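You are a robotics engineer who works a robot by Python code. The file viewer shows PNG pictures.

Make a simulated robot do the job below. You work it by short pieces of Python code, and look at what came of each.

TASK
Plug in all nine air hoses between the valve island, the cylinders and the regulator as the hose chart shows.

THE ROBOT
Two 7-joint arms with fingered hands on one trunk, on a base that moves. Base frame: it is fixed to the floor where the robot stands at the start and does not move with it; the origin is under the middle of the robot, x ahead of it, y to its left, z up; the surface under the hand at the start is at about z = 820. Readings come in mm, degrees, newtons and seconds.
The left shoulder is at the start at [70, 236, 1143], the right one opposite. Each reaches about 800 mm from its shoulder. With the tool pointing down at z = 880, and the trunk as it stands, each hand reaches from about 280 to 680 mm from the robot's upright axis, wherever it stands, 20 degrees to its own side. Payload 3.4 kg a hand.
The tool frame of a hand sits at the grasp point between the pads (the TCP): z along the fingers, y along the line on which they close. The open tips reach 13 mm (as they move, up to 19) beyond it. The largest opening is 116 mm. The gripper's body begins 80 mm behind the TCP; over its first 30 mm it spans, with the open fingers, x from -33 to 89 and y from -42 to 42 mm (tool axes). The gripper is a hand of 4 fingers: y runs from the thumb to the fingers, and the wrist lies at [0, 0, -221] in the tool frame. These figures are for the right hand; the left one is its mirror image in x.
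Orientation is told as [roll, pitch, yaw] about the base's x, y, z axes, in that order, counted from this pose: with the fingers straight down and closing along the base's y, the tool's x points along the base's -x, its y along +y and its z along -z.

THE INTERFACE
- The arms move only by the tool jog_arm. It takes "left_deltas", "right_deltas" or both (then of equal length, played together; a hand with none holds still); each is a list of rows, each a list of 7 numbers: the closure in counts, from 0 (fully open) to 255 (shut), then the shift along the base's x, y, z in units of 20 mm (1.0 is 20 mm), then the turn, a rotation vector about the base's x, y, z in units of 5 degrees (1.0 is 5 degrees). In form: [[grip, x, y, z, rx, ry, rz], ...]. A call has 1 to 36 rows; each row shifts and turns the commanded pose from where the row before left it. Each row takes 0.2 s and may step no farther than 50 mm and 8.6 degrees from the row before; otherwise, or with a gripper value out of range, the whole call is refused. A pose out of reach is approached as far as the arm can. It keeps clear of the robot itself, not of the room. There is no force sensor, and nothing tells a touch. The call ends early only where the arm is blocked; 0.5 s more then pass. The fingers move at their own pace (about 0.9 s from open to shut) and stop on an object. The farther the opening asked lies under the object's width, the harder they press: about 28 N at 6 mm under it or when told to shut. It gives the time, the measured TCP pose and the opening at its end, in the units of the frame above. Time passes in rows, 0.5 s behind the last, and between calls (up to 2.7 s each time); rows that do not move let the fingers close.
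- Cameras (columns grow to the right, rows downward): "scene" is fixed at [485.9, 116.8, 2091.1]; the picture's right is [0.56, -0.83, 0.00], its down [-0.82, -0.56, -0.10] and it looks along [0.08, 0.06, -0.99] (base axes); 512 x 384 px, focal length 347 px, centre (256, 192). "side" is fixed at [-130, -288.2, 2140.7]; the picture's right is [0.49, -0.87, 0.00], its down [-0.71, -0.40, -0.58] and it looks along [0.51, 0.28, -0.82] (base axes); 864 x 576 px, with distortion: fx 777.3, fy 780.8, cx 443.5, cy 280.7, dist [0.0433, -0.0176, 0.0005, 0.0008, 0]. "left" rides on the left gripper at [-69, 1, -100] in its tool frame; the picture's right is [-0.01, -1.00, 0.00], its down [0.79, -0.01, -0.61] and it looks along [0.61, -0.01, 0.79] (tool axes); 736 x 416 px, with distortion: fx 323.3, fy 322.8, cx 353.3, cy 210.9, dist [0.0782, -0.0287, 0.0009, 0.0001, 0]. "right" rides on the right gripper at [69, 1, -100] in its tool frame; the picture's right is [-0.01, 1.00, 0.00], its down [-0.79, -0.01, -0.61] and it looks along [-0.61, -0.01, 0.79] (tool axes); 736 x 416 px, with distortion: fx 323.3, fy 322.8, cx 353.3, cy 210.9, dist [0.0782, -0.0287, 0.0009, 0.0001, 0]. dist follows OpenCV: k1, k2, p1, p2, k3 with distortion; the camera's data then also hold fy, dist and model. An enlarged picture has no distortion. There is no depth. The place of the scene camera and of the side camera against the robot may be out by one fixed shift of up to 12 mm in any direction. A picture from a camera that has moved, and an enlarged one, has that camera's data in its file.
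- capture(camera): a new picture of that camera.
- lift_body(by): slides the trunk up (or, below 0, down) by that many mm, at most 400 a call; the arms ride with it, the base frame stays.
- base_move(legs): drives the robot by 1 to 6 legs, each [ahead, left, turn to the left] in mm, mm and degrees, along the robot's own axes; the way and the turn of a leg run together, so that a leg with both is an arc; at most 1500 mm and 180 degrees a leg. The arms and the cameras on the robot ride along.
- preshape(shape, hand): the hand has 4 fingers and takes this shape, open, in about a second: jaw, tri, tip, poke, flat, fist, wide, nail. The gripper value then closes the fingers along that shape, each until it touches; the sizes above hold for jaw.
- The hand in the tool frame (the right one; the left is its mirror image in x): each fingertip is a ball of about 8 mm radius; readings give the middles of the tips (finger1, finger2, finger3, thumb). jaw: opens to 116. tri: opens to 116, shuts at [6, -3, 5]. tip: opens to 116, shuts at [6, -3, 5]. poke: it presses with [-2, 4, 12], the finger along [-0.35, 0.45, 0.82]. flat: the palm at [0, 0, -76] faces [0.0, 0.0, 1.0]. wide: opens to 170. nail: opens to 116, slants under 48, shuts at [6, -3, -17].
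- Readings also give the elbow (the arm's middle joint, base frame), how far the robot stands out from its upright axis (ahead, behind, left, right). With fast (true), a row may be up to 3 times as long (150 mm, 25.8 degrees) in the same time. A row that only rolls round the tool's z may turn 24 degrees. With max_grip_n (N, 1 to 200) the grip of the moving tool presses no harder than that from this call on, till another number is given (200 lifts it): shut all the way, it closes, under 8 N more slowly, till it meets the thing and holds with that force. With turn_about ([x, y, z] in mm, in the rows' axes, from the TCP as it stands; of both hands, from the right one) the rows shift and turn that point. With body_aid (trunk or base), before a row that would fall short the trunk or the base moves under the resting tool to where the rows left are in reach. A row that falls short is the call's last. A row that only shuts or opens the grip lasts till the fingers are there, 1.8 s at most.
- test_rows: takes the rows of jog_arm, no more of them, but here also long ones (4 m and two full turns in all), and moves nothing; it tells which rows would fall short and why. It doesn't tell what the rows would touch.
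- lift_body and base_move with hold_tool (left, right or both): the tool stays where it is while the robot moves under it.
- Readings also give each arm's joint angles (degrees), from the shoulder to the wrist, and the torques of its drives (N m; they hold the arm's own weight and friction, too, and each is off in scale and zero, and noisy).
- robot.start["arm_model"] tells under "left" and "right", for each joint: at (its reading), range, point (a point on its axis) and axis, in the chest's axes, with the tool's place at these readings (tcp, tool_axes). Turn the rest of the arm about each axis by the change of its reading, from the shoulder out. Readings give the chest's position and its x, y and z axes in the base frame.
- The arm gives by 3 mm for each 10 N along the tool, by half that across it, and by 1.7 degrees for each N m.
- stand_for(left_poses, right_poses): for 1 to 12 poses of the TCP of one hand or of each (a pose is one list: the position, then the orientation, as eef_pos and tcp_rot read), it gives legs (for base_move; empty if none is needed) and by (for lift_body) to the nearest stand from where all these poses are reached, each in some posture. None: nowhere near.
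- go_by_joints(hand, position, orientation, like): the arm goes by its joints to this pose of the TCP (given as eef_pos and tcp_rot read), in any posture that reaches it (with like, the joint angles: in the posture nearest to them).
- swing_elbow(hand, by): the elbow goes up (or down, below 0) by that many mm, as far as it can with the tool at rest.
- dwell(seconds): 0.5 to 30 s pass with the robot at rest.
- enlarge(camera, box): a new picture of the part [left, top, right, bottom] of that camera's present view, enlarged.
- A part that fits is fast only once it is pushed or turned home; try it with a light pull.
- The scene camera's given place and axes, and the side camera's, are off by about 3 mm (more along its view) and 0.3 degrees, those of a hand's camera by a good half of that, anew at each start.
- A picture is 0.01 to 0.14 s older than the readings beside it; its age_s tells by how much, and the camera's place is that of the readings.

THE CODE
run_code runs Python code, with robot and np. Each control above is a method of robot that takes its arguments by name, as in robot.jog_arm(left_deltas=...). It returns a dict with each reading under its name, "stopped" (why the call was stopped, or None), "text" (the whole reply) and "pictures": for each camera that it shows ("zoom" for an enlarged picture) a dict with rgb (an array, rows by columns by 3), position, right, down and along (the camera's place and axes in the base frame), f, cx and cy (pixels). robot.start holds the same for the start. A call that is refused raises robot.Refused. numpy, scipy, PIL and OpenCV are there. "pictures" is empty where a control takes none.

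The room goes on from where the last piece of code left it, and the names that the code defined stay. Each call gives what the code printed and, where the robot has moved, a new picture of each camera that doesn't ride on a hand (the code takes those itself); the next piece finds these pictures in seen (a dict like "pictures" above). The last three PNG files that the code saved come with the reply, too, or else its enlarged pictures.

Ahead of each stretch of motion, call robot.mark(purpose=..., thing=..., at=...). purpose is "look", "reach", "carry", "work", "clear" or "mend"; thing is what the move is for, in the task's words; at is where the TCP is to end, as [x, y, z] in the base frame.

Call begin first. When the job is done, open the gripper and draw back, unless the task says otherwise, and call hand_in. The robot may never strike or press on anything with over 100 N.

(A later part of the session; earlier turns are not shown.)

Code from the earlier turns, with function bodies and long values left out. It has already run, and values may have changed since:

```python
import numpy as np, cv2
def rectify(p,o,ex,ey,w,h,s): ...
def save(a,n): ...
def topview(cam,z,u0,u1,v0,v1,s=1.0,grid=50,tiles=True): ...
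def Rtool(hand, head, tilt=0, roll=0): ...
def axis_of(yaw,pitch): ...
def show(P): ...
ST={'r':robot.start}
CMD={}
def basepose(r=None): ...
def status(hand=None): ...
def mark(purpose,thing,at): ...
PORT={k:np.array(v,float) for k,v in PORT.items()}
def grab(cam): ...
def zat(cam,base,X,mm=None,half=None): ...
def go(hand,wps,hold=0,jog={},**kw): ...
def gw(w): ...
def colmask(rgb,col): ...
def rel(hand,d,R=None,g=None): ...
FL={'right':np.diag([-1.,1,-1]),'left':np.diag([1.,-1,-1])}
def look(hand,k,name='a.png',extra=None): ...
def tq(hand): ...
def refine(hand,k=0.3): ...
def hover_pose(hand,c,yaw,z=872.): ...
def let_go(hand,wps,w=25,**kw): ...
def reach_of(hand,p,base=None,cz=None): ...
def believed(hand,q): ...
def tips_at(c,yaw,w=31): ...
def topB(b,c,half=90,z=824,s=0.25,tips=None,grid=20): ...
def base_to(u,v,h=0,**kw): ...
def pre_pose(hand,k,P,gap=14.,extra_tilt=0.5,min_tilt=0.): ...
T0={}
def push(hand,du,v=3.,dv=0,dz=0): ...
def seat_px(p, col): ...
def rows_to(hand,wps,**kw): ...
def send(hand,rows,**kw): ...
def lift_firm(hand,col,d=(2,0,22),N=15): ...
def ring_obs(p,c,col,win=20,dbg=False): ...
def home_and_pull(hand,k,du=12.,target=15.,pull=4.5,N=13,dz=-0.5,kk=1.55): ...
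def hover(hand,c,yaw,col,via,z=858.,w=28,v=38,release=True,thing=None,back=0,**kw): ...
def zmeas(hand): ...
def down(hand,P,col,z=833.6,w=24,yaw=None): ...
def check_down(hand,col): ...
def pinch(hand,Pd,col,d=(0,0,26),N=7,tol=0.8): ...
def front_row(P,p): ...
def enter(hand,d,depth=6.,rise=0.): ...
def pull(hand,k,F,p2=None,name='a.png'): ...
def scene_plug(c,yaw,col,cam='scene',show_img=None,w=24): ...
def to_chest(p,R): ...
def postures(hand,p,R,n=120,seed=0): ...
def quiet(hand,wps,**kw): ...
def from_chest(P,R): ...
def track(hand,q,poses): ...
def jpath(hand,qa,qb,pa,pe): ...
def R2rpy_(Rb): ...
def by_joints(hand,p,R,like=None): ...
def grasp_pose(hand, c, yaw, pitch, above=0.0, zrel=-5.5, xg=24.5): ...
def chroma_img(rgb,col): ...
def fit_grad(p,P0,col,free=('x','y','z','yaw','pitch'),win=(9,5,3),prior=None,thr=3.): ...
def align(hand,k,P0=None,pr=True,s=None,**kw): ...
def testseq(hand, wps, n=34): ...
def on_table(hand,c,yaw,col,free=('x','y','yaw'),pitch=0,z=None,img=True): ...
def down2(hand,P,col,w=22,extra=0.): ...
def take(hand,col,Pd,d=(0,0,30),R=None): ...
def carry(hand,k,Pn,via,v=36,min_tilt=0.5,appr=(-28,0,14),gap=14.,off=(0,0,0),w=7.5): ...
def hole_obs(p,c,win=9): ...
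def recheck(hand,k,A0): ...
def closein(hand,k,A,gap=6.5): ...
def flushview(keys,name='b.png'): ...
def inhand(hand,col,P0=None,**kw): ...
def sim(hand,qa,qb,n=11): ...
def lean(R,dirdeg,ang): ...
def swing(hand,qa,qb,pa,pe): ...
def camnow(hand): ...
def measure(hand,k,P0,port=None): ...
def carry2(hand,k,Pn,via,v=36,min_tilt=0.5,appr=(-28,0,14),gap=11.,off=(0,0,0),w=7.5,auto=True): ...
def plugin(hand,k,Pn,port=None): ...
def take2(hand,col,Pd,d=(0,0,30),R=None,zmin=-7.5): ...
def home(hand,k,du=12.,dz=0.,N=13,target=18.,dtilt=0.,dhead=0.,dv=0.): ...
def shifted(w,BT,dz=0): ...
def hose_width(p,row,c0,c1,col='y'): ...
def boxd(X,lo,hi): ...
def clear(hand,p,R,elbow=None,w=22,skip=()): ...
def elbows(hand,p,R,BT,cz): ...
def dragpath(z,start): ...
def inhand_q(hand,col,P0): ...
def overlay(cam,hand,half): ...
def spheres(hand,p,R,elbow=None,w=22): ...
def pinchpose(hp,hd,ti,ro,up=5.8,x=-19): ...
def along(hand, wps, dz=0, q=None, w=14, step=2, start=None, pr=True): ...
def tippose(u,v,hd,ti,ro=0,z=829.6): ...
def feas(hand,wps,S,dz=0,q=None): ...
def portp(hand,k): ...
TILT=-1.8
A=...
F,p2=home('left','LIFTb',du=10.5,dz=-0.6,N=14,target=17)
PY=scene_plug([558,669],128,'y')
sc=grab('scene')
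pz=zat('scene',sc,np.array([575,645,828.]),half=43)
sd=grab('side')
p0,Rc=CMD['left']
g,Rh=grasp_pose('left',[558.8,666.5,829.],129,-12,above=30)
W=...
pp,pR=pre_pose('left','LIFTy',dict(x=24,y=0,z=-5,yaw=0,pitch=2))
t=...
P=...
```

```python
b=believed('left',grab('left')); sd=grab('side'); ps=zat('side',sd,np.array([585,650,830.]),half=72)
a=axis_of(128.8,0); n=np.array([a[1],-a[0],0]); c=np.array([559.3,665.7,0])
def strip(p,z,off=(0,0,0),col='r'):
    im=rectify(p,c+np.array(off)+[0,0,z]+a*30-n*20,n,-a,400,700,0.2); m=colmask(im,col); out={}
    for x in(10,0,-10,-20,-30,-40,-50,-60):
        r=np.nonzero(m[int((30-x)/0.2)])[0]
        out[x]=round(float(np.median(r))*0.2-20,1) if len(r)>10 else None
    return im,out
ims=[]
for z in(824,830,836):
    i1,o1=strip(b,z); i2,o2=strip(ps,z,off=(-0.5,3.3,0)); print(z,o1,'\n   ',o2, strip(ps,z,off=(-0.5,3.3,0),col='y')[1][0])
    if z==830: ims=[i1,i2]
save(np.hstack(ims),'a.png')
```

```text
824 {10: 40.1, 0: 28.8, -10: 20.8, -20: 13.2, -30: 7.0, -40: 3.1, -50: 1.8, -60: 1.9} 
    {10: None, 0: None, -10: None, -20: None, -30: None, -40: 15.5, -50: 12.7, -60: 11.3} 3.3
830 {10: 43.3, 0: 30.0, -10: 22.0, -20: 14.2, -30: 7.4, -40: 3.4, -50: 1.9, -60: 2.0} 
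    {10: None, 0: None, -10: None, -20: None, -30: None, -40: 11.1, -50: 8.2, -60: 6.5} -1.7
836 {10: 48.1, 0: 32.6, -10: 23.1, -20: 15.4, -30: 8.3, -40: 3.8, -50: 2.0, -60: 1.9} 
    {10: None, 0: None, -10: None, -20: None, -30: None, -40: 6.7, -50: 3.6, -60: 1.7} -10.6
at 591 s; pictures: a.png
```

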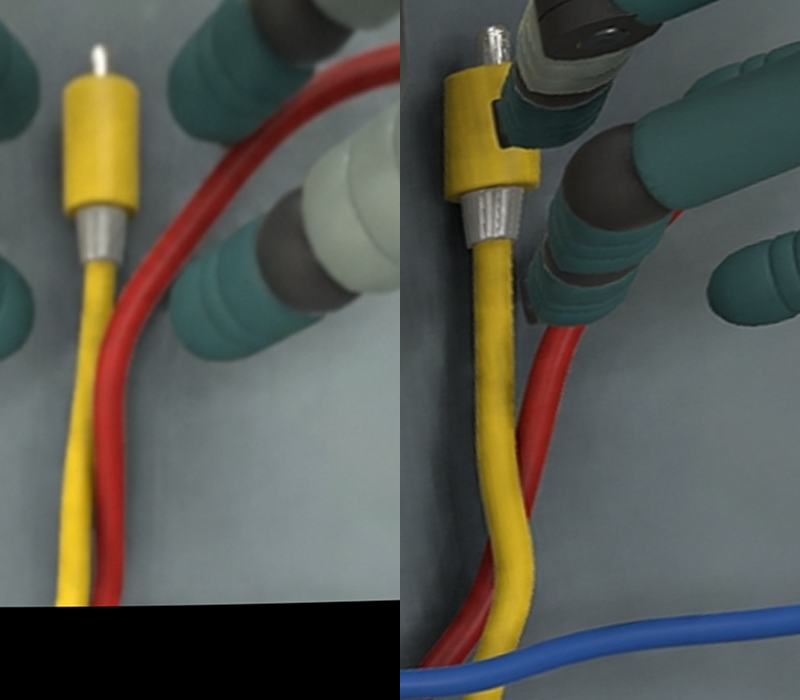

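```python
gq,Rq=hover_pose('left',[559.4,665.6],128.8,834.2); T0['left']=tq('left')
W=[(gq+a*43+[0,0,16],Rq,gw(19.5)),(gq+a*43+[0,0,1.0],Rq,gw(19.5))]
rows=rows_to('left',W,v=15,blend=4,ease=False)+rows_to('left',[(gq+a*22+[0,0,1.2]+n*2,Rq,gw(32)),(gq+[0,0,1.0]+n*1,Rq,gw(32))],v=10,blend=3,ease=False)
mark('reach','yellow hose plug',gq); send('left',rows); status('left')
Pd=check_down('left','y'); print(Pd['dz'],ST['r']['left_fingertips'])
```

```text
t 593.9 stopped None base [200.  421.5   0.1] chest z 1312.0
left [576.  646.7 836.3] head,tilt,roll [128.5  -1.3   0.2] w 32.5 err [ 0.5 -0.5  1.1] q [46, 55, -85, 105, 56, -66, 95] elbow [ 399.  864. 1188.]
down {'x': 25.47, 'y': -0.39, 'z': -6.37, 'yaw': 1.72, 'pitch': 1.8, 'rms': 0.04, 'n': 368.0} z 835.6 F [ 0.1 -0.8  1.3]
-1.3269005480105527 [[-18.5, 24.7, 4.5], [18.6, 24.6, 3.7], [19.5, -23.3, 3.7], [-18.8, -23.6, 5.4]]
at 594 s; pictures: scene, side, a.png
```

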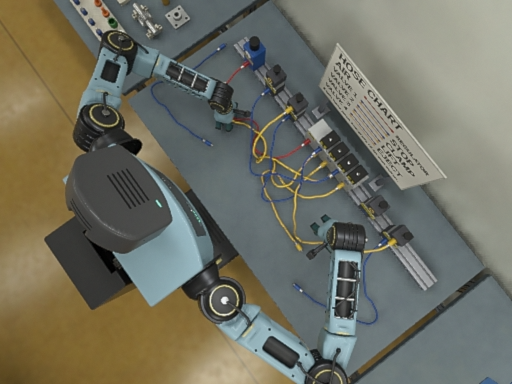

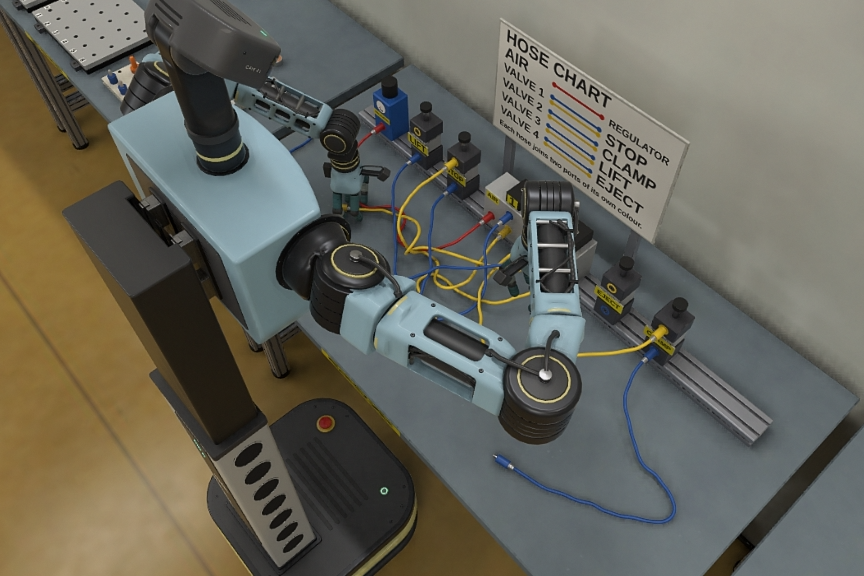

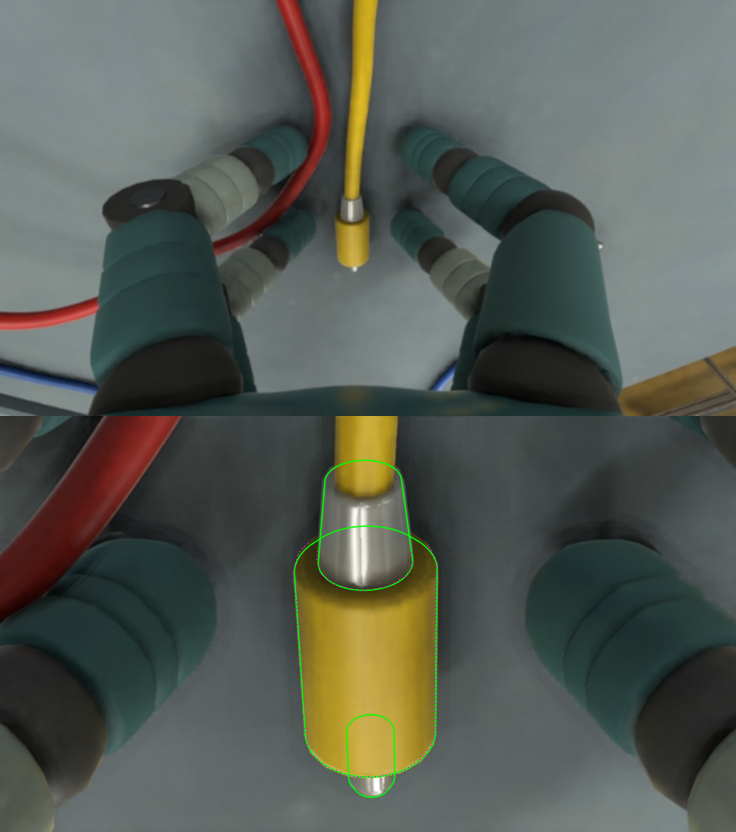

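```python
fc=np.array([559.4,665.6,0])-5.0*a
W=[tippose(fc[0],fc[1],129.5,t_,0,z=829.3) for t_ in(-12,-24,-36)]
q=along('left',W,w=32); t=quiet('left',W,v=12,w=6,blend=2); print(t)
if 'every row' in t:
    mark('mend','yellow hose plug',W[-1][0]); go('left',W,v=12,w=6,blend=2); status('left'); print(ST['r']['left_fingertips'])
    save(grab('left')['rgb'],'a.png'); sd=grab('side'); save(zat('side',sd,np.array([580,650,840.]),half=72)['rgb'],'b.png')
```

```text
[574. 648. 838.] e 0.0 q [42, 62, -84, 109, 54, -52, 95] el [ 371.  887. 1201.] {'LIFT': 124, 'rail': 133, 'STOP': 136}
[572. 650. 842.] e 0.0 q [38, 69, -84, 112, 52, -35, 93] el [ 344.  904. 1216.] {'LIFT': 131, 'rail': 139, 'reg': 144}
[570. 652. 845.] e 0.0 q [33, 74, -85, 111, 52, -16, 90] el [ 326.  913. 1226.] {'LIFT': 135, 'rail': 143, 'reg': 147}
7 every row is in reach
t 595.9 stopped None base [200.  421.5   0.1] chest z 1312.0
left [570.1 652.2 844.2] head,tilt,roll [129.2 -35.2  -0.1] w 32.4 err [-0.3  0.1 -0.3] q [32, 74, -83, 111, 52, -17, 89] elbow [ 328.  915. 1225.]
[[-19.8, 24.1, 3.7], [18.8, 23.6, 4.7], [19.5, -23.3, 3.7], [-18.8, -23.6, 5.4]]
at 596 s; pictures: scene, side, a.png, b.png
```

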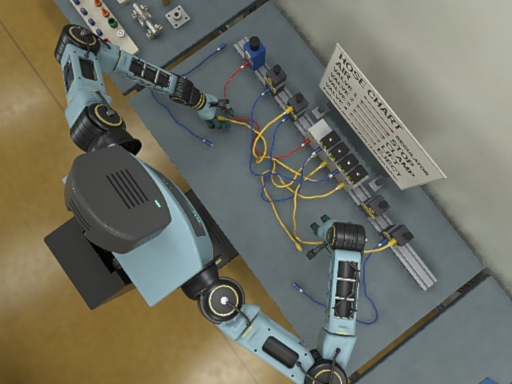

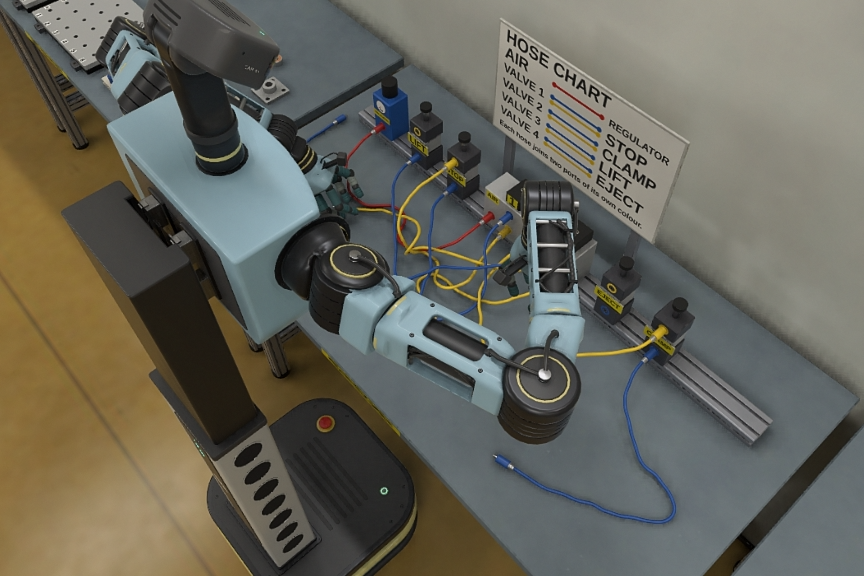

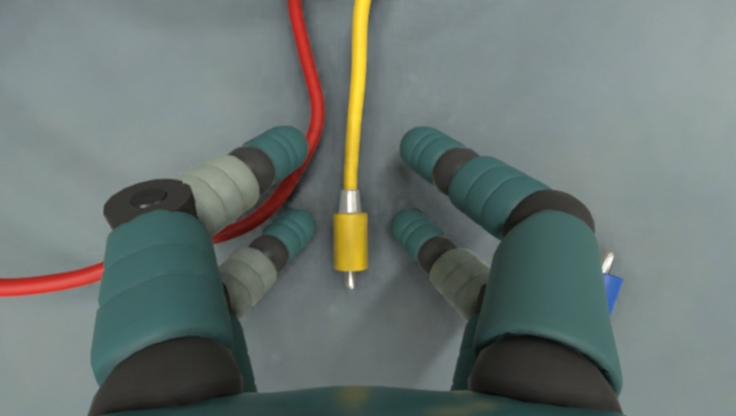

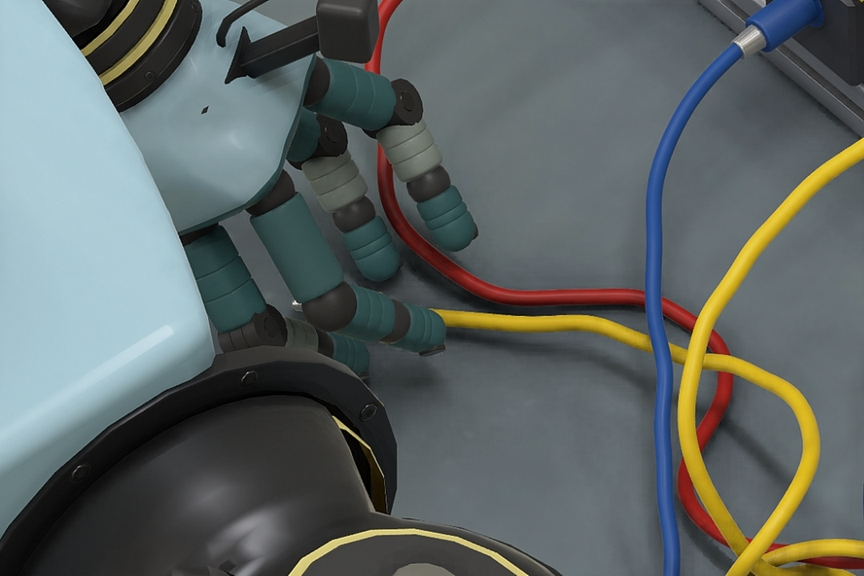

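```python
f1=fc-n*24+a*(-1.5); f2=fc-n*22.5+a*(-2.0)
W=[tippose(fc[0]-n[0]*8,fc[1]-n[1]*8,131,-36,0,z=829.8)+(gw(19.5),),tippose(f1[0],f1[1],137,-27,0,z=829.8)+(gw(19.5),),tippose(f2[0],f2[1],138,-1.8,0,z=829.0)+(gw(19.5),)]
t=quiet('left',W,v=8,w=6,blend=2); print(t)
if 'every row' in t:
    T0['left']=tq('left'); mark('reach','yellow hose plug',W[-1][0]); go('left',W,v=8,w=6,blend=2); status('left')
    Pd=check_down('left','y'); print(Pd['dz'],ST['r']['left_fingertips'])
```

```text
9 every row is in reach
t 598.2 stopped None base [200.  421.5   0.1] chest z 1313.8
left [560.9 634.6 835.1] head,tilt,roll [137.7  -1.2   0.2] w 20.0 err [0.6 1.1 0.5] q [39, 54, -79, 108, 52, -70, 106] elbow [ 388.  861. 1174.]
down {'x': 25.63, 'y': -4.56, 'z': -5.93, 'yaw': -2.52, 'pitch': 1.83, 'rms': 0.04, 'n': 327.0} z 834.9 F [-0.6 -0.3  4.7]
-0.7828812413483117 [[-18.9, 18.2, 4.2], [19.3, 19.0, 5.0], [18.4, -18.2, 5.0], [-18.8, -17.5, 4.3]]
at 598 s; pictures: scene, side, a.png
```

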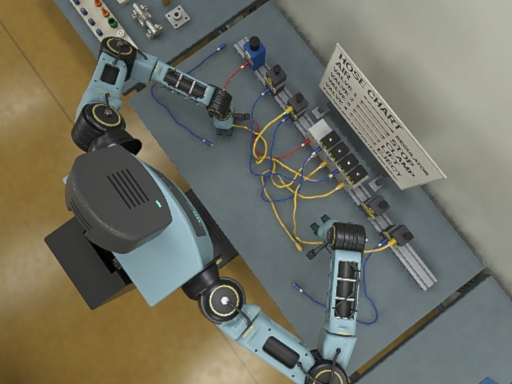

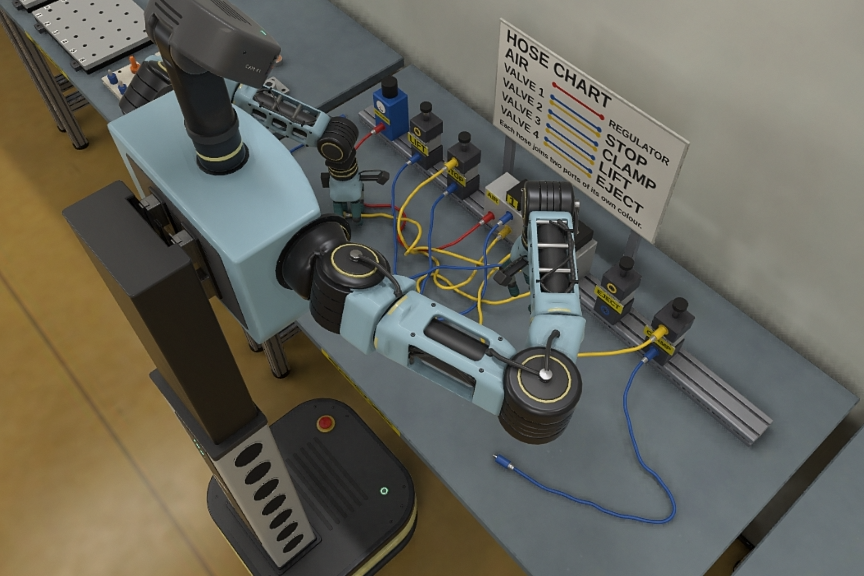

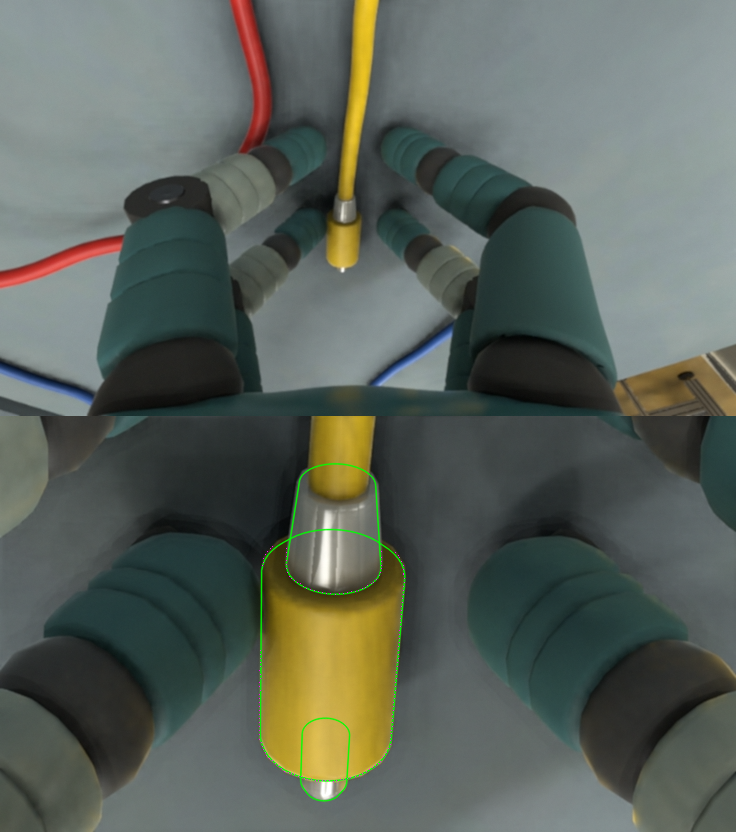

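```python
M=CMD['left'][1]@FL['left']
go('left',[rel('left',M@[1.0,-3.6,0]+[0,0,-0.8])],v=5,ease=False)
Pn=take2('left','y',dict(Pd,y=0),d=(-2,3,30))
if Pn:
    via=[((562,655,905),Rtool('left',105,0)),((600,662,960),Rtool('left',40,0))]
    pp,pR=pre_pose('left','LIFTy',Pn,min_tilt=-6,gap=11); t=testseq('left',via+[(pp+[-28,4,12],pR),(pp,pR),(pp+[24,0,0],pR)]); print(t)
    if 'every row' in t: A=carry2('left','LIFTy',Pn,via,v=34,w=8.3,min_tilt=-6,appr=(-28,4,12))
```

```text
closed [[-19.4, 11.3, 6.3], [18.6, 13.9, 4.9], [19.1, -13.2, 3.6], [-19.5, -7.6, 6.1]]
lifted {'x': 23.26, 'y': -0.24, 'z': -4.46, 'yaw': 2.4, 'pitch': 3.9, 'rms': 0.07, 'n': 264.0}
18 every row is in reach
t 606.6 stopped None base [200.  421.5   0.1] chest z 1313.2
left [699.6 638.9 959.7] head,tilt,roll [-2.3 -3.   0.3] w 0.0 err [ 0.  -0.3  0.4] q [67, 42, -81, 86, 75, -85, -49] elbow [ 473.  824. 1230.]
plug {'x': 22.7, 'y': 0.01, 'z': -3.99, 'yaw': 2.08, 'pitch': 3.28, 'rms': 0.08, 'n': 237.0} axis [-0.2  0.2]
port [753.2 635.3 954.3] scales [1.0, np.float64(0.981), np.float64(0.992)] d [10.35 -2.72 -0.15] t 606.6
plug {'x': 22.88, 'y': -0.0, 'z': -4.21, 'yaw': 2.03, 'pitch': 3.27, 'rms': 0.1, 'n': 248.0} axis [-0.3  0.3]
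port [753.6 634.8 954.9] scales [1.0, np.float64(0.999), np.float64(1.008)] d [ 6.23 -0.53  0.9 ] t 607.2
t 608.5 stopped None base [199.9 421.4   0.1] chest z 1311.6
left [714.9 636.4 959.8] head,tilt,roll [-2.2 -3.1  0.2] w 0.0 err [-1.2  0.5 -0.3] q [68, 39, -80, 80, 76, -85, -52] elbow [ 480.  810. 1230.]
[[-19.4, 11.3, 6.3], [19.6, 13.3, 3.6], [18.9, -13.6, 4.8], [-19.5, -7.6, 6.1]] F [7.1 0.2 0.6]
at 608 s; pictures: scene, side, a.png
```

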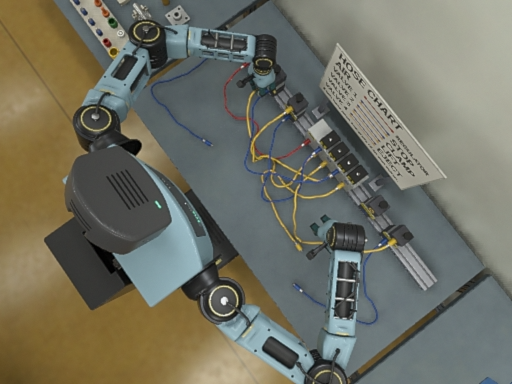

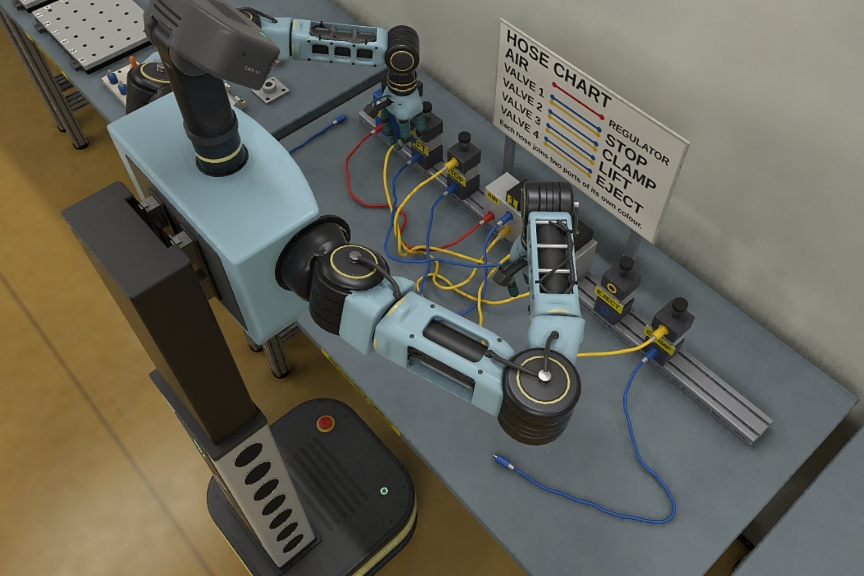

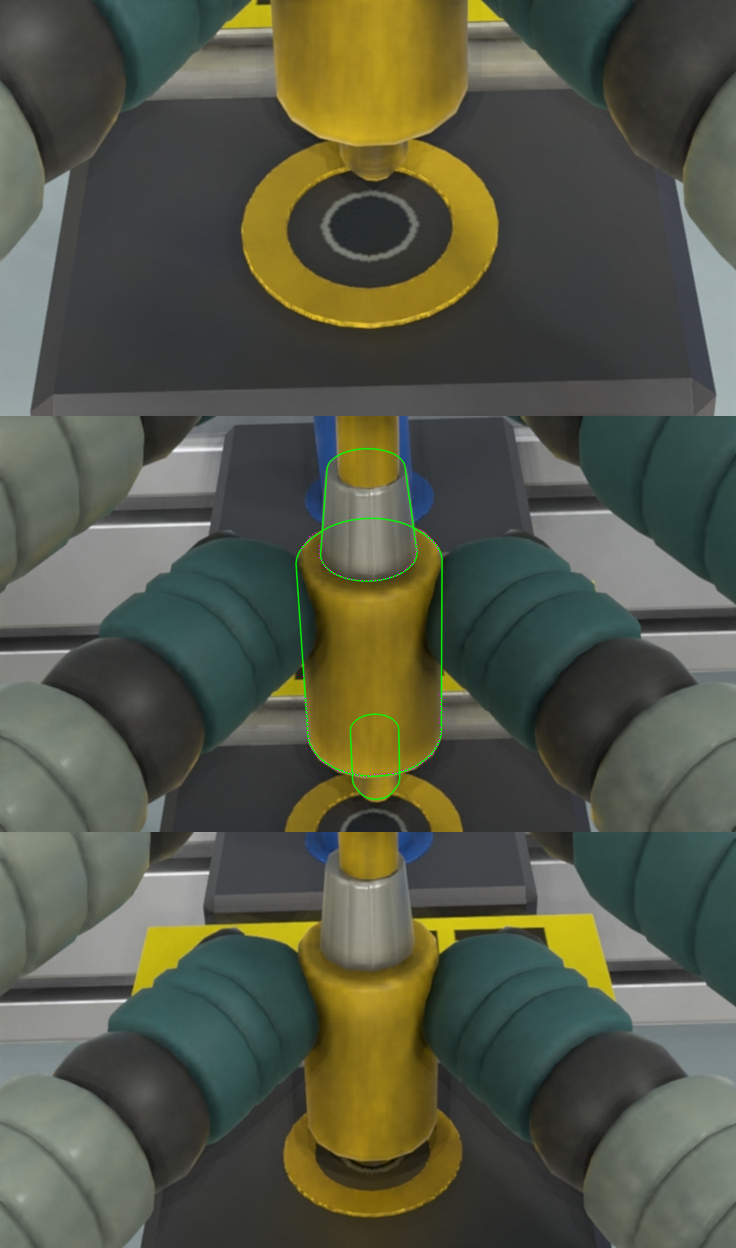

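```python
mark('work','yellow hose plug',CMD['left'][0]+[11,0,0])
F,p2=home('left','LIFTy',du=11,dz=-0.6,N=14,target=17)
P,p,qq=inhand_q('left','y',A['P']); print(show(P),ST['r']['left_fingertips'])
```

```text
home F [17.5 -0.2 -1.5] [721.5 635.4 959.4] [-2.4 -3.3  0.4]
{'x': 12.97, 'y': -1.46, 'z': 6.8, 'yaw': -1.2, 'pitch': 3.9, 'rms': 0.07, 'n': 130.0} [[-18.5, 10.0, 5.2], [19.7, 12.2, 3.2], [19.5, -12.0, 4.1], [-19.5, -7.6, 6.1]]
at 610 s; pictures: scene, side, a.png
```

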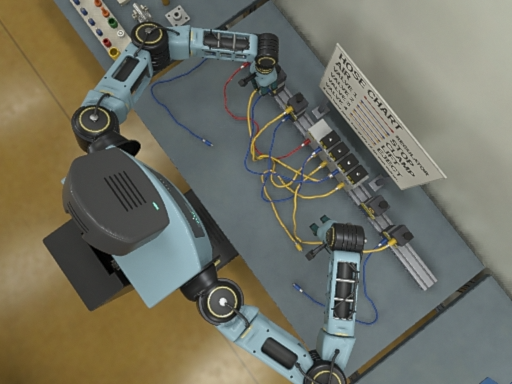

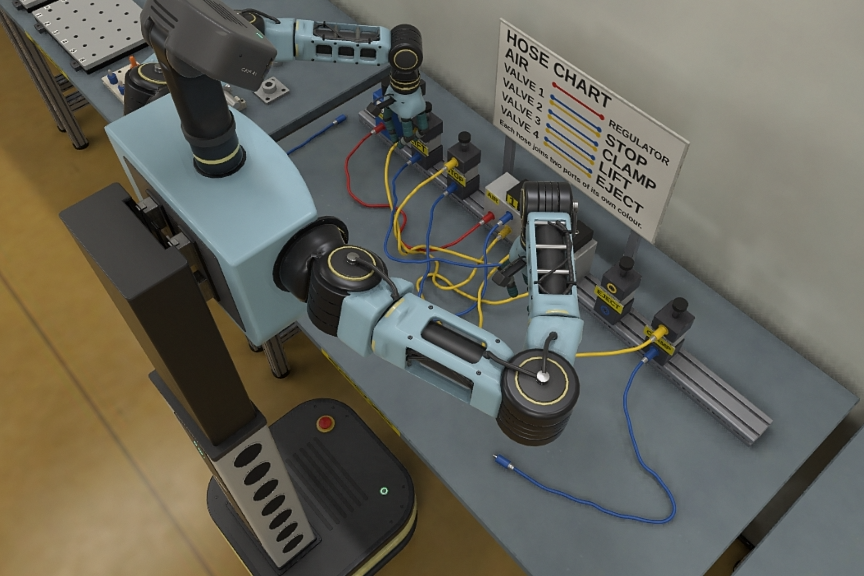

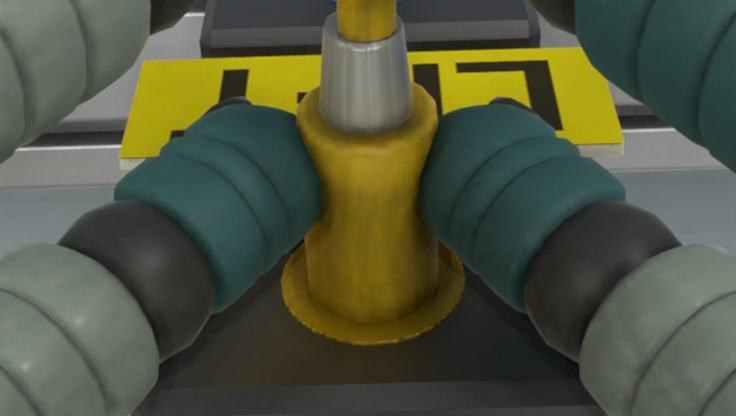

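```python
F2=push('left',-11.2,v=5)
if F2[0]>-2: F2=push('left',-(F2[0]+3.5)/1.9,v=5)
p3,_=look('left','LIFTy pull',extra=p2['rgb'])
PB1=scene_plug([464,623],-69,'b',show_img='b.png')
gB,RB1=hover_pose('right',[PB1['x'],PB1['y']],PB1['yaw'],834.)
for dz in(0,-40,-70):
    print(dz,reach_of('right',gB,cz=1312+dz),feas('right',[((540,400,950+dz),Rtool('right',-35,0)),(gB+[0,0,26],RB1),(gB,RB1)],basepose(),dz))
    print(testseq('right',shifted([((540,400,950),Rtool('right',-35,0)),(gB+[0,0,26],RB1),(gB,RB1)],basepose(),dz)))
```

```text
push -11.2 F [-5.  -0.8 -2.3] tcp [720.  635.5 958.9] None
scene {'x': 464.57, 'y': 623.53, 'z': 828.0, 'yaw': -68.89, 'pitch': 0.0, 'r': 7.5, 'L': 23.7, 'rms': 0.3}
0 560 [(0, [61, 24, -88, 111, 61, -90, 31]), (18, [39, -23, -90, 62, 40, -82, 65]), (21, [36, -23, -90, 58, 37, -79, 63])]
14 right hand would fall short: row 13, 14 (row 13: the arm would meet the robot's body; short by 37.0 mm and 5.0 degrees; no clear posture reaches the last pose from here; it does with the base 71.0 mm ahead and 71.0 to the left; it does with the tool turned by [30.0, 1.0, 0.0] degrees about the base axes; with body_aid the robot looks for a place from which the rows are in reach)
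-40 543 [(0, [61, 24, -88, 111, 61, -90, 31]), (15, [45, -23, -90, 67, 45, -87, 69]), (16, [41, -23, -90, 63, 42, -84, 66])]
14 right hand would fall short: row 13, 14 (row 13: the arm would meet the robot's body; short by 26.0 mm and 3.0 degrees; no clear posture reaches the last pose from here; it does with the base 71.0 mm ahead and 71.0 to the left; it does with the tool turned by [15.0, 1.0, 0.0] degrees about the base axes; with body_aid the robot looks for a place from which the rows are in reach)
-70 531 [(0, [61, 24, -88, 111, 61, -90, 31]), (13, [50, -23, -90, 71, 50, -89, 71]), (14, [46, -23, -90, 67, 46, -87, 69])]
13 right hand would fall short: row 12, 13 (row 12: the arm would meet the robot's body; short by 17.0 mm and 2.0 degrees; no clear posture reaches the last pose from here; it does with the base 71.0 mm ahead and 71.0 to the left; it does with the tool turned by [15.0, 1.0, 0.0] degrees about the base axes; with body_aid the robot looks for a place from which the rows are in reach)
at 611 s; pictures: scene, side, a.png, b.png
```

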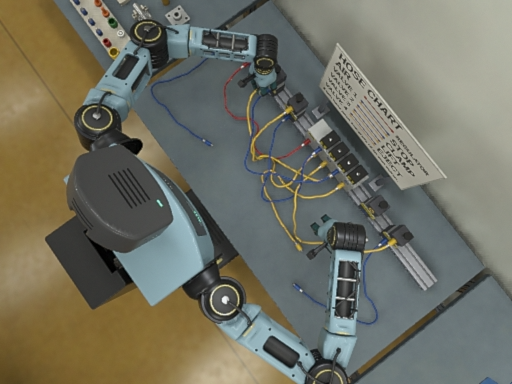

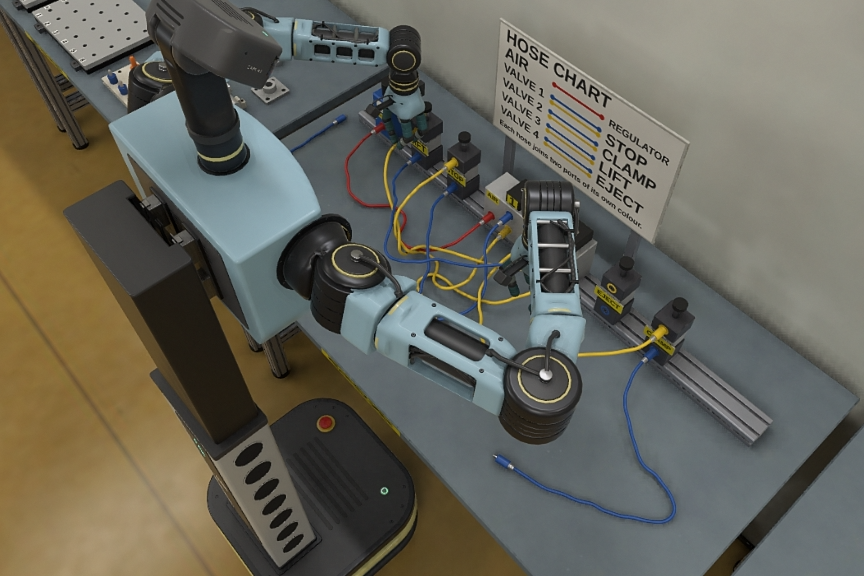

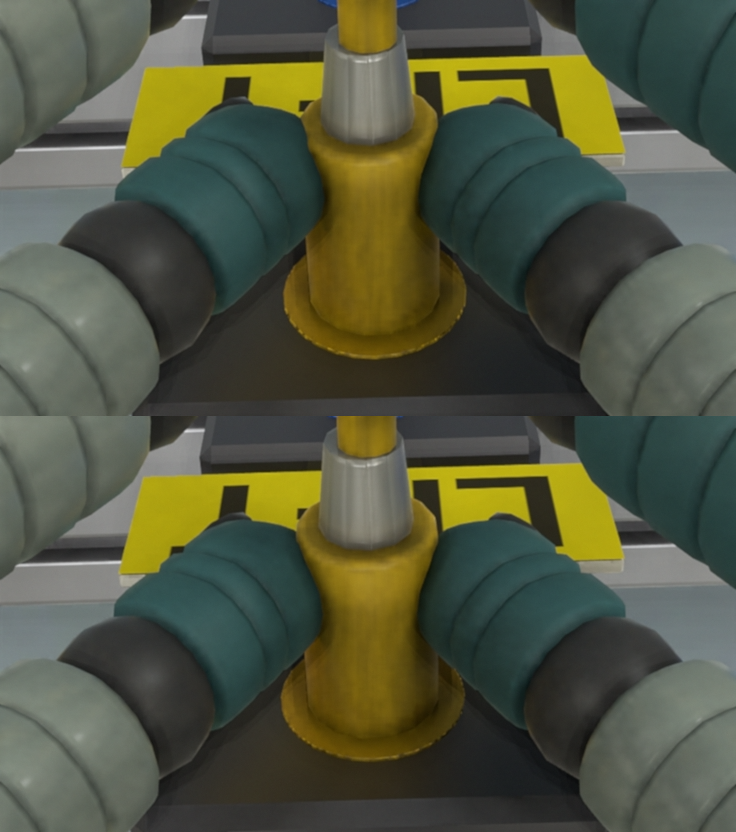

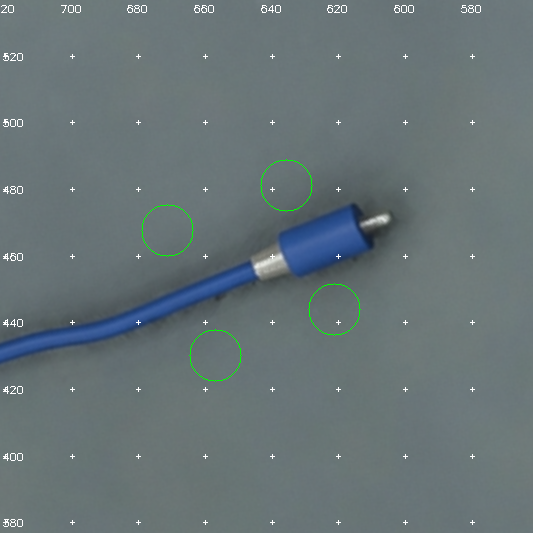

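```python
F3=push('left',4.0,v=5)
for S in [(200,480,0),(205,500,0),(200,460,8),(215,450,12),(200,480,5)]:
    seq=[((540,400,950),Rtool('right',-35,0)),(gB+[0,0,26],RB1),(gB,RB1),((440,300,900),Rtool('right',-60,0)),portp('right','EJECTb'),hover_pose('right',[502,120],-92,834),portp('right','EJECTy')]
    seq2=[hover_pose('right',[450,640],100,834),portp('right','b4'),hover_pose('right',[412,10],100,834),portp('right','b2')]
    f=feas('right',seq+seq2,S)
    print(S,[(o[0],o[1][1],o[1][6]) for o in f],[reach_of('right',s_[0],base=S) for s_ in seq+seq2])
    print('   ',testseq('right',shifted(seq,S))[:150]); print('   ',testseq('right',shifted(seq2,S))[:150])
```

```text
push 4.0 F [ 1.9 -1.8 -1.8] tcp [720.5 635.5 958.9] None
(200, 480, 0) [(0, 36, 26), (0, -14, 69), (0, -15, 67), (0, 62, 52), (0, 49, -77), (0, 77, 48), (0, 55, -74), (0, -14, -92), (0, 45, -57), (0, 97, -170), (0, 33, -46)] [344, 501, 513, 263, 522, 362, 497, 489, 482, 393, 484]
    34 every row is in reach
    35 every row is in reach
(205, 500, 0) [(0, 41, 25), (0, -9, 70), (0, -10, 69), (0, 67, 49), (0, 51, -80), (0, 80, 44), (0, 57, -77), (0, -9, -90), (0, 48, -59), (0, 101, -172), (0, 24, -60)] [331, 483, 496, 256, 524, 365, 500, 472, 479, 405, 478]
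    34 every row is in reach
    35 every row is in reach
(200, 460, 8) [(0, 43, 33), (0, -10, 74), (0, -11, 73), (0, 67, 60), (0, 63, -70), (0, 85, 57), (0, 69, -68), (0, -10, -87), (0, 57, -51), (0, 104, -158), (0, 44, -40)] [323, 496, 509, 245, 492, 340, 466, 484, 451, 377, 456]
    34 every row is in reach
    34 every row is in reach
(215, 450, 12) [(0, 46, 39), (0, -9, 79), (0, -10, 77), (2, 52, 88), (0, 66, -66), (0, 89, 65), (0, 76, -64), (0, -15, -75), (0, 62, -44), (0, 114, -163), (0, 49, -31)] [303, 490, 502, 230, 465, 322, 437, 477, 423, 367, 428]
    34 every row is in reach
    34 every row is in reach
(200, 480, 5) [(0, 43, 29), (0, -9, 73), (0, -10, 71), (0, 68, 55), (0, 59, -75), (0, 84, 51), (0, 65, -72), (0, -8, -88), (0, 54, -55), (0, 102, -168), (0, 42, -43)] [325, 488, 501, 249, 507, 351, 481, 476, 464, 391, 465]
    34 every row is in reach
    35 every row is in reach
at 612 s; pictures: scene, side
```

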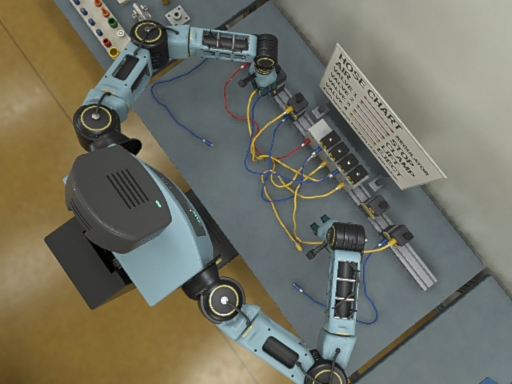

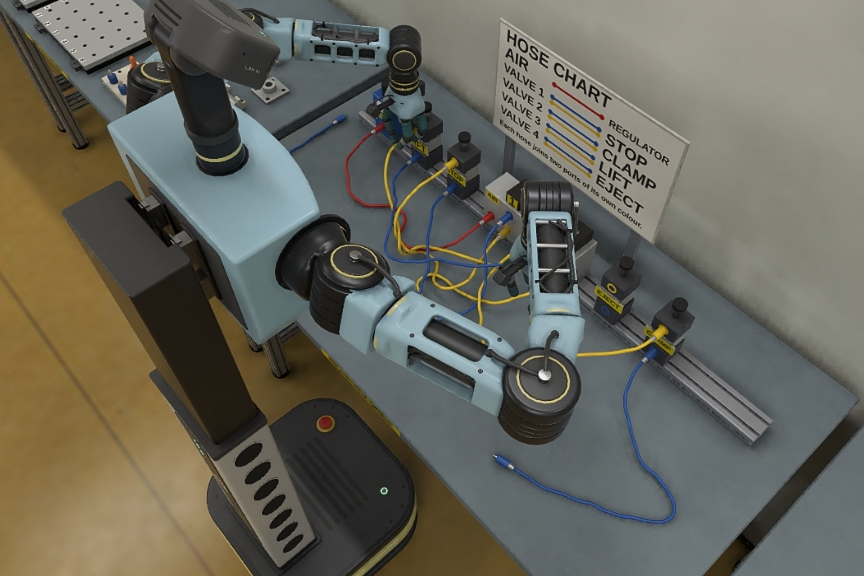

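```python
S=(196,464,7); p0,Rc=CMD['left']
W=[(p0+[-8,0,24],Rc,gw(25)),((660,670,1020),Rtool('left',5,0),gw(25)),((575,790,1030),Rtool('left',20,0),gw(25))]
t=quiet('left',W,v=36,blend=14); print(t)
if 'every row' in t:
    mark('clear','yellow hose plug',W[-1][0]); let_go('left',W,v=36,blend=14)
    gh,Rh=hover_pose('right',[PB1['x'],PB1['y']],PB1['yaw'],860.)
    mark('reach','blue hose plug',gh); base_to(*S); status()
    flushview(['LIFTy','LIFTb','y3','b3'],'c.png')
    W=[((520,400,990),Rtool('right',-35,0),gw(25)),(gh+[6,-40,30],Rtool('right',-62,TILT),gw(24)),(gh,Rh,gw(24))]
    t=testseq('right',W+[(gh-[0,0,27],Rh)]); print(t)
    if 'every row' in t:
        go('right',W,v=38,blend=16); status('right'); print(refine('right',0.6))
        P=on_table('right',[PB1['x'],PB1['y']],PB1['yaw'],'b')
```

```text
8 every row is in reach
t 616.3 stopped None base [191.2 465.3   6.9] chest z 1312.3
left [ 525.8  880.1 1027.6] head,tilt,roll [26.9  0.6  0. ] w 26.2 err [ 1.5  1.3 -1.9] q [63, 87, -74, 120, 83, -81, -36] elbow [ 240.  982. 1300.]
right [ 600.9  218.9 1073. ] head,tilt,roll [ 6.6 -0.3  0.2] w 27.2 err [ 1.2 -0.2  1.8] q [73, 79, -76, 126, 86, -90, -43] elbow [ 398.   -9. 1295.]
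12 every row is in reach
t 620.7 stopped None base [191.3 465.2   6.9] chest z 1313.0
right [458.4 644.1 859.9] head,tilt,roll [-68.8  -2.    0.4] w 23.0 err [ 2.6 -2.3 -0.1] q [46, -9, -93, 77, 47, -83, 75] elbow [ 470.  335. 1127.]
[ 1.9 -1.3  0. ]
plug {'x': 464.83, 'y': 621.82, 'z': 828.0, 'yaw': -68.42, 'pitch': 0.0, 'rms': 0.09, 'n': 330.0} 
free {'x': 464.69, 'y': 622.19, 'z': 828.64, 'yaw': -68.39, 'pitch': 0.52, 'rms': 0.05, 'n': 339.0}
at 621 s; pictures: scene, side, c.png, a.png
```

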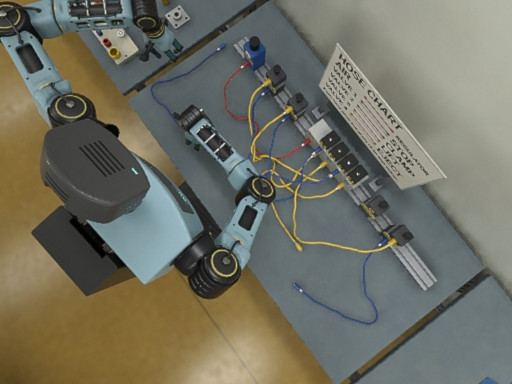

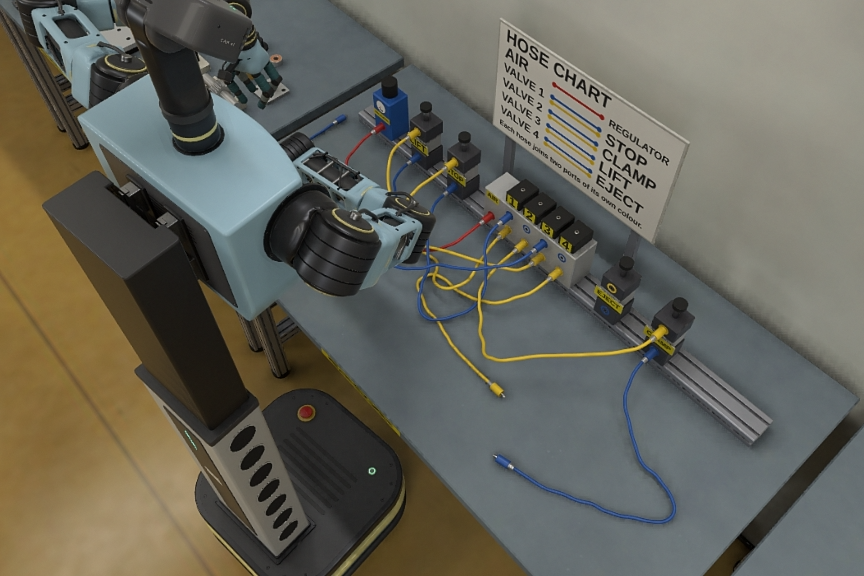

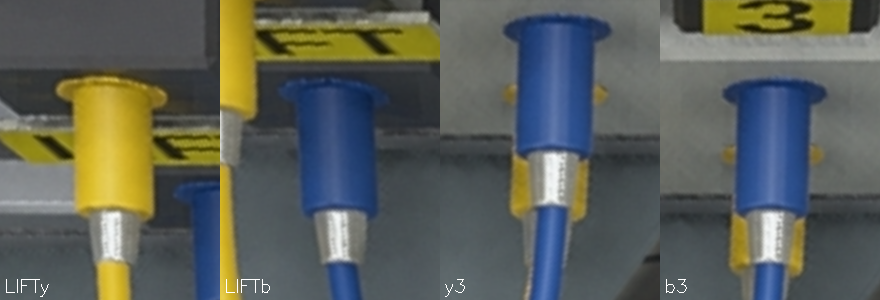

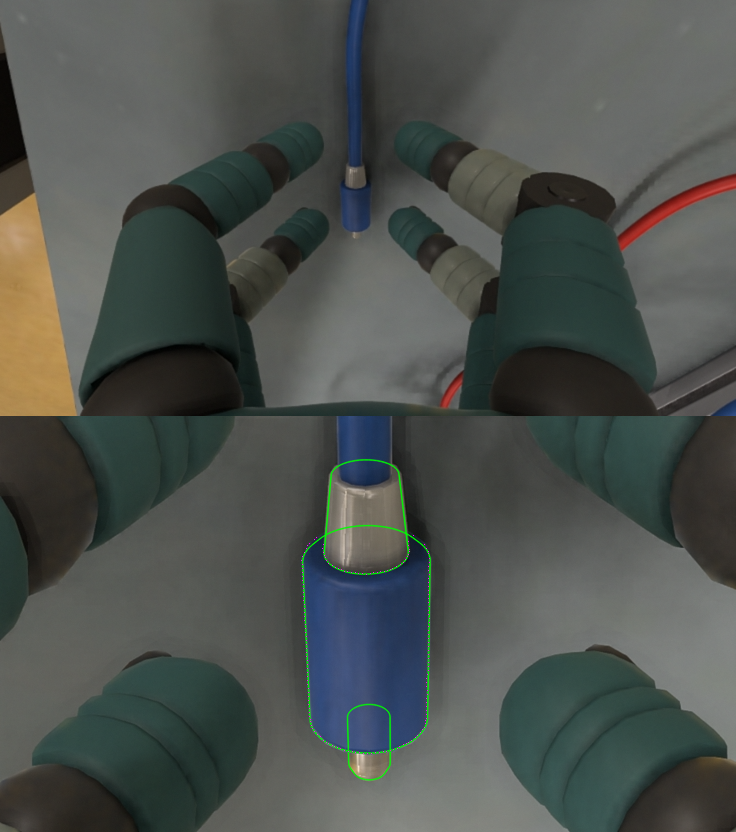

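```python
mark('reach','blue hose plug',gh-[0,0,26]); Pd=down2('right',P,'b'); print(Pd['dz'])
pp,pR=pre_pose('right','EJECTb',dict(x=24,y=0,z=-5,yaw=0,pitch=2))
viaE=[((452,520,885),Rtool('right',-75,0)),((475,340,890),Rtool('right',-62,0)),((590,165,912),Rtool('right',-25,0))]
print(testseq('right',[rel('right',[4,-10,30])]+viaE+[(pp+[-26,10,12],pR),(pp,pR),(pp+[26,0,0],pR)])); print([reach_of('right',w_[0]) for w_ in viaE])
```

```text
down {'x': 24.94, 'y': 0.01, 'z': -6.31, 'yaw': -0.13, 'pitch': 2.76, 'rms': 0.06, 'n': 362.0} z 835.1 F [-0.4  0.  -0.8]
-1.038479174498896
17 every row is in reach
[386, 294, 360]
at 622 s; pictures: scene, side, a.png
```

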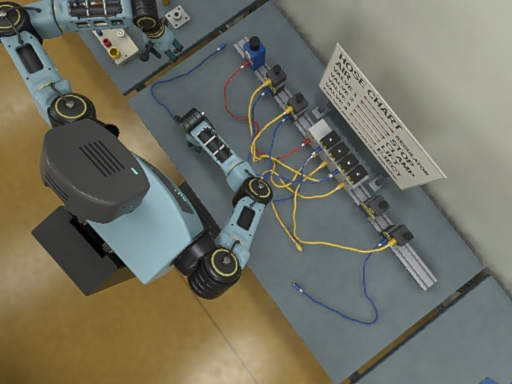

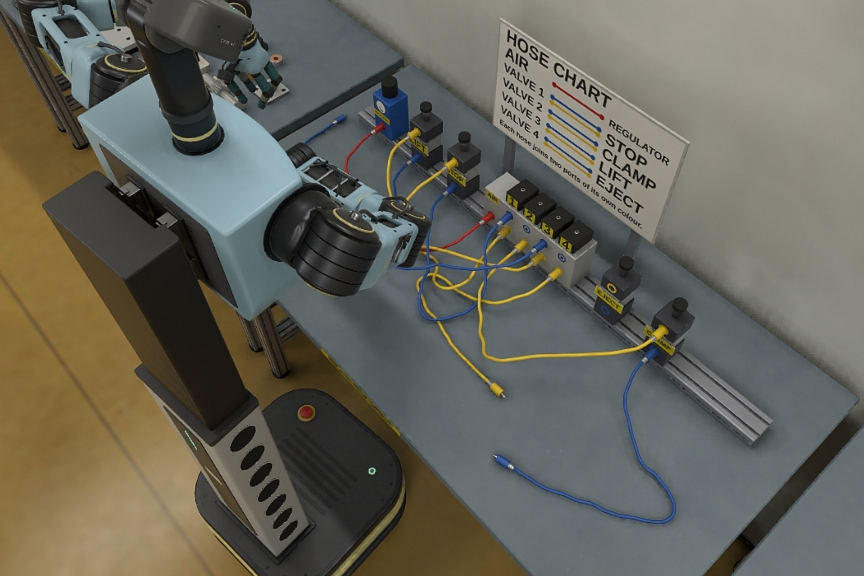

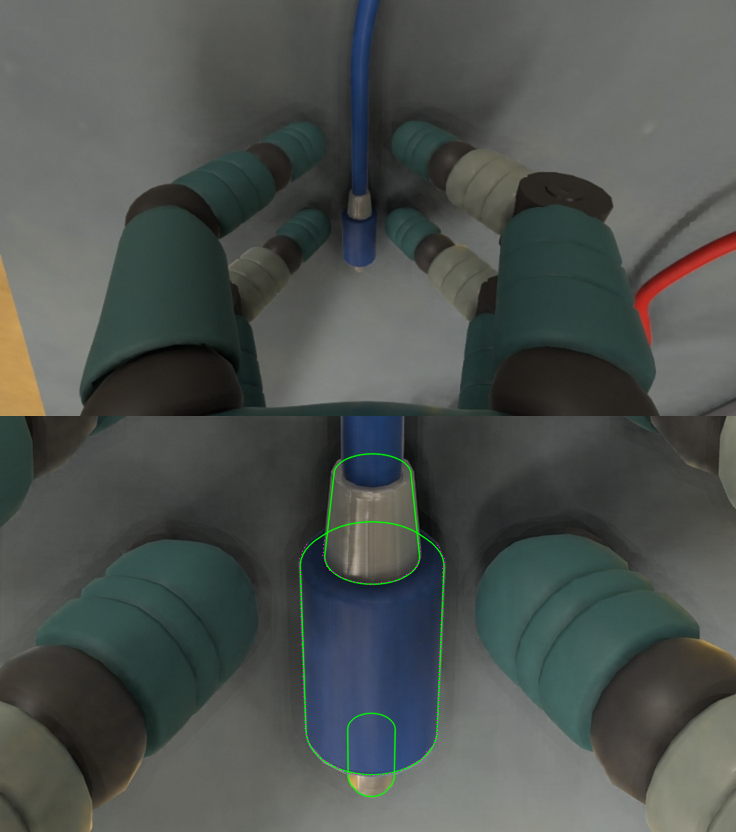

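```python
go('right',[rel('right',[0,0,-1.0])],v=5,ease=False)
Pn=take2('right','b',Pd,d=(0,-8,28))
if Pn:
    A=carry2('right','EJECTb',Pn,viaE,v=36,min_tilt=0.8,appr=(-26,10,12))
    save(topview('scene',826,320,800,20,940,s=0.9,tiles=4),'b.png')
```

```text
closed [[18.7, 11.9, 5.9], [-19.2, 13.8, 6.4], [-18.6, -14.2, 5.1], [18.2, -6.4, 6.3]]
lifted {'x': 23.06, 'y': -2.84, 'z': -5.98, 'yaw': -5.77, 'pitch': 0.42, 'rms': 0.08, 'n': 210.0}
t 630.2 stopped None base [191.3 465.2   6.9] chest z 1313.7
right [699.3  86.6 885.9] head,tilt,roll [5.7 0.4 0.3] w 0.0 err [ 0.1 -2.9  1. ] q [63, 66, -92, 79, 84, -62, -75] elbow [ 437.   15. 1252.]
plug {'x': 23.22, 'y': -3.0, 'z': -6.74, 'yaw': -5.54, 'pitch': -0.25, 'rms': 0.08, 'n': 241.0} axis [ 0.1 -0. ]
port [753.5  83.4 881. ] scales [1.0, np.float64(0.991), np.float64(0.991)] d [10.02 -2.61  1.92] t 630.2
plug {'x': 23.26, 'y': -3.0, 'z': -6.87, 'yaw': -5.54, 'pitch': -0.44, 'rms': 0.08, 'n': 242.0} axis [ 0.2 -0.1]
port [753.   84.  880.1] scales [1.0, np.float64(0.995), np.float64(0.995)] d [ 6.2  -0.31 -0.12] t 631.5
t 633.0 stopped None base [191.2 465.2   6.9] chest z 1313.9
right [713.4  84.8 886.1] head,tilt,roll [5.6 0.1 0.3] w 0.0 err [-2.  -1.8 -0.6] q [64, 64, -91, 74, 85, -63, -77] elbow [ 444.   25. 1247.]
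[[18.9, 9.5, 6.4], [-19.3, 10.8, 6.4], [-19.4, -14.5, 4.2], [18.7, -5.9, 6.4]] F [ 4.7 -0.1  2.1]
at 633 s; pictures: scene, side, a.png, b.png
```

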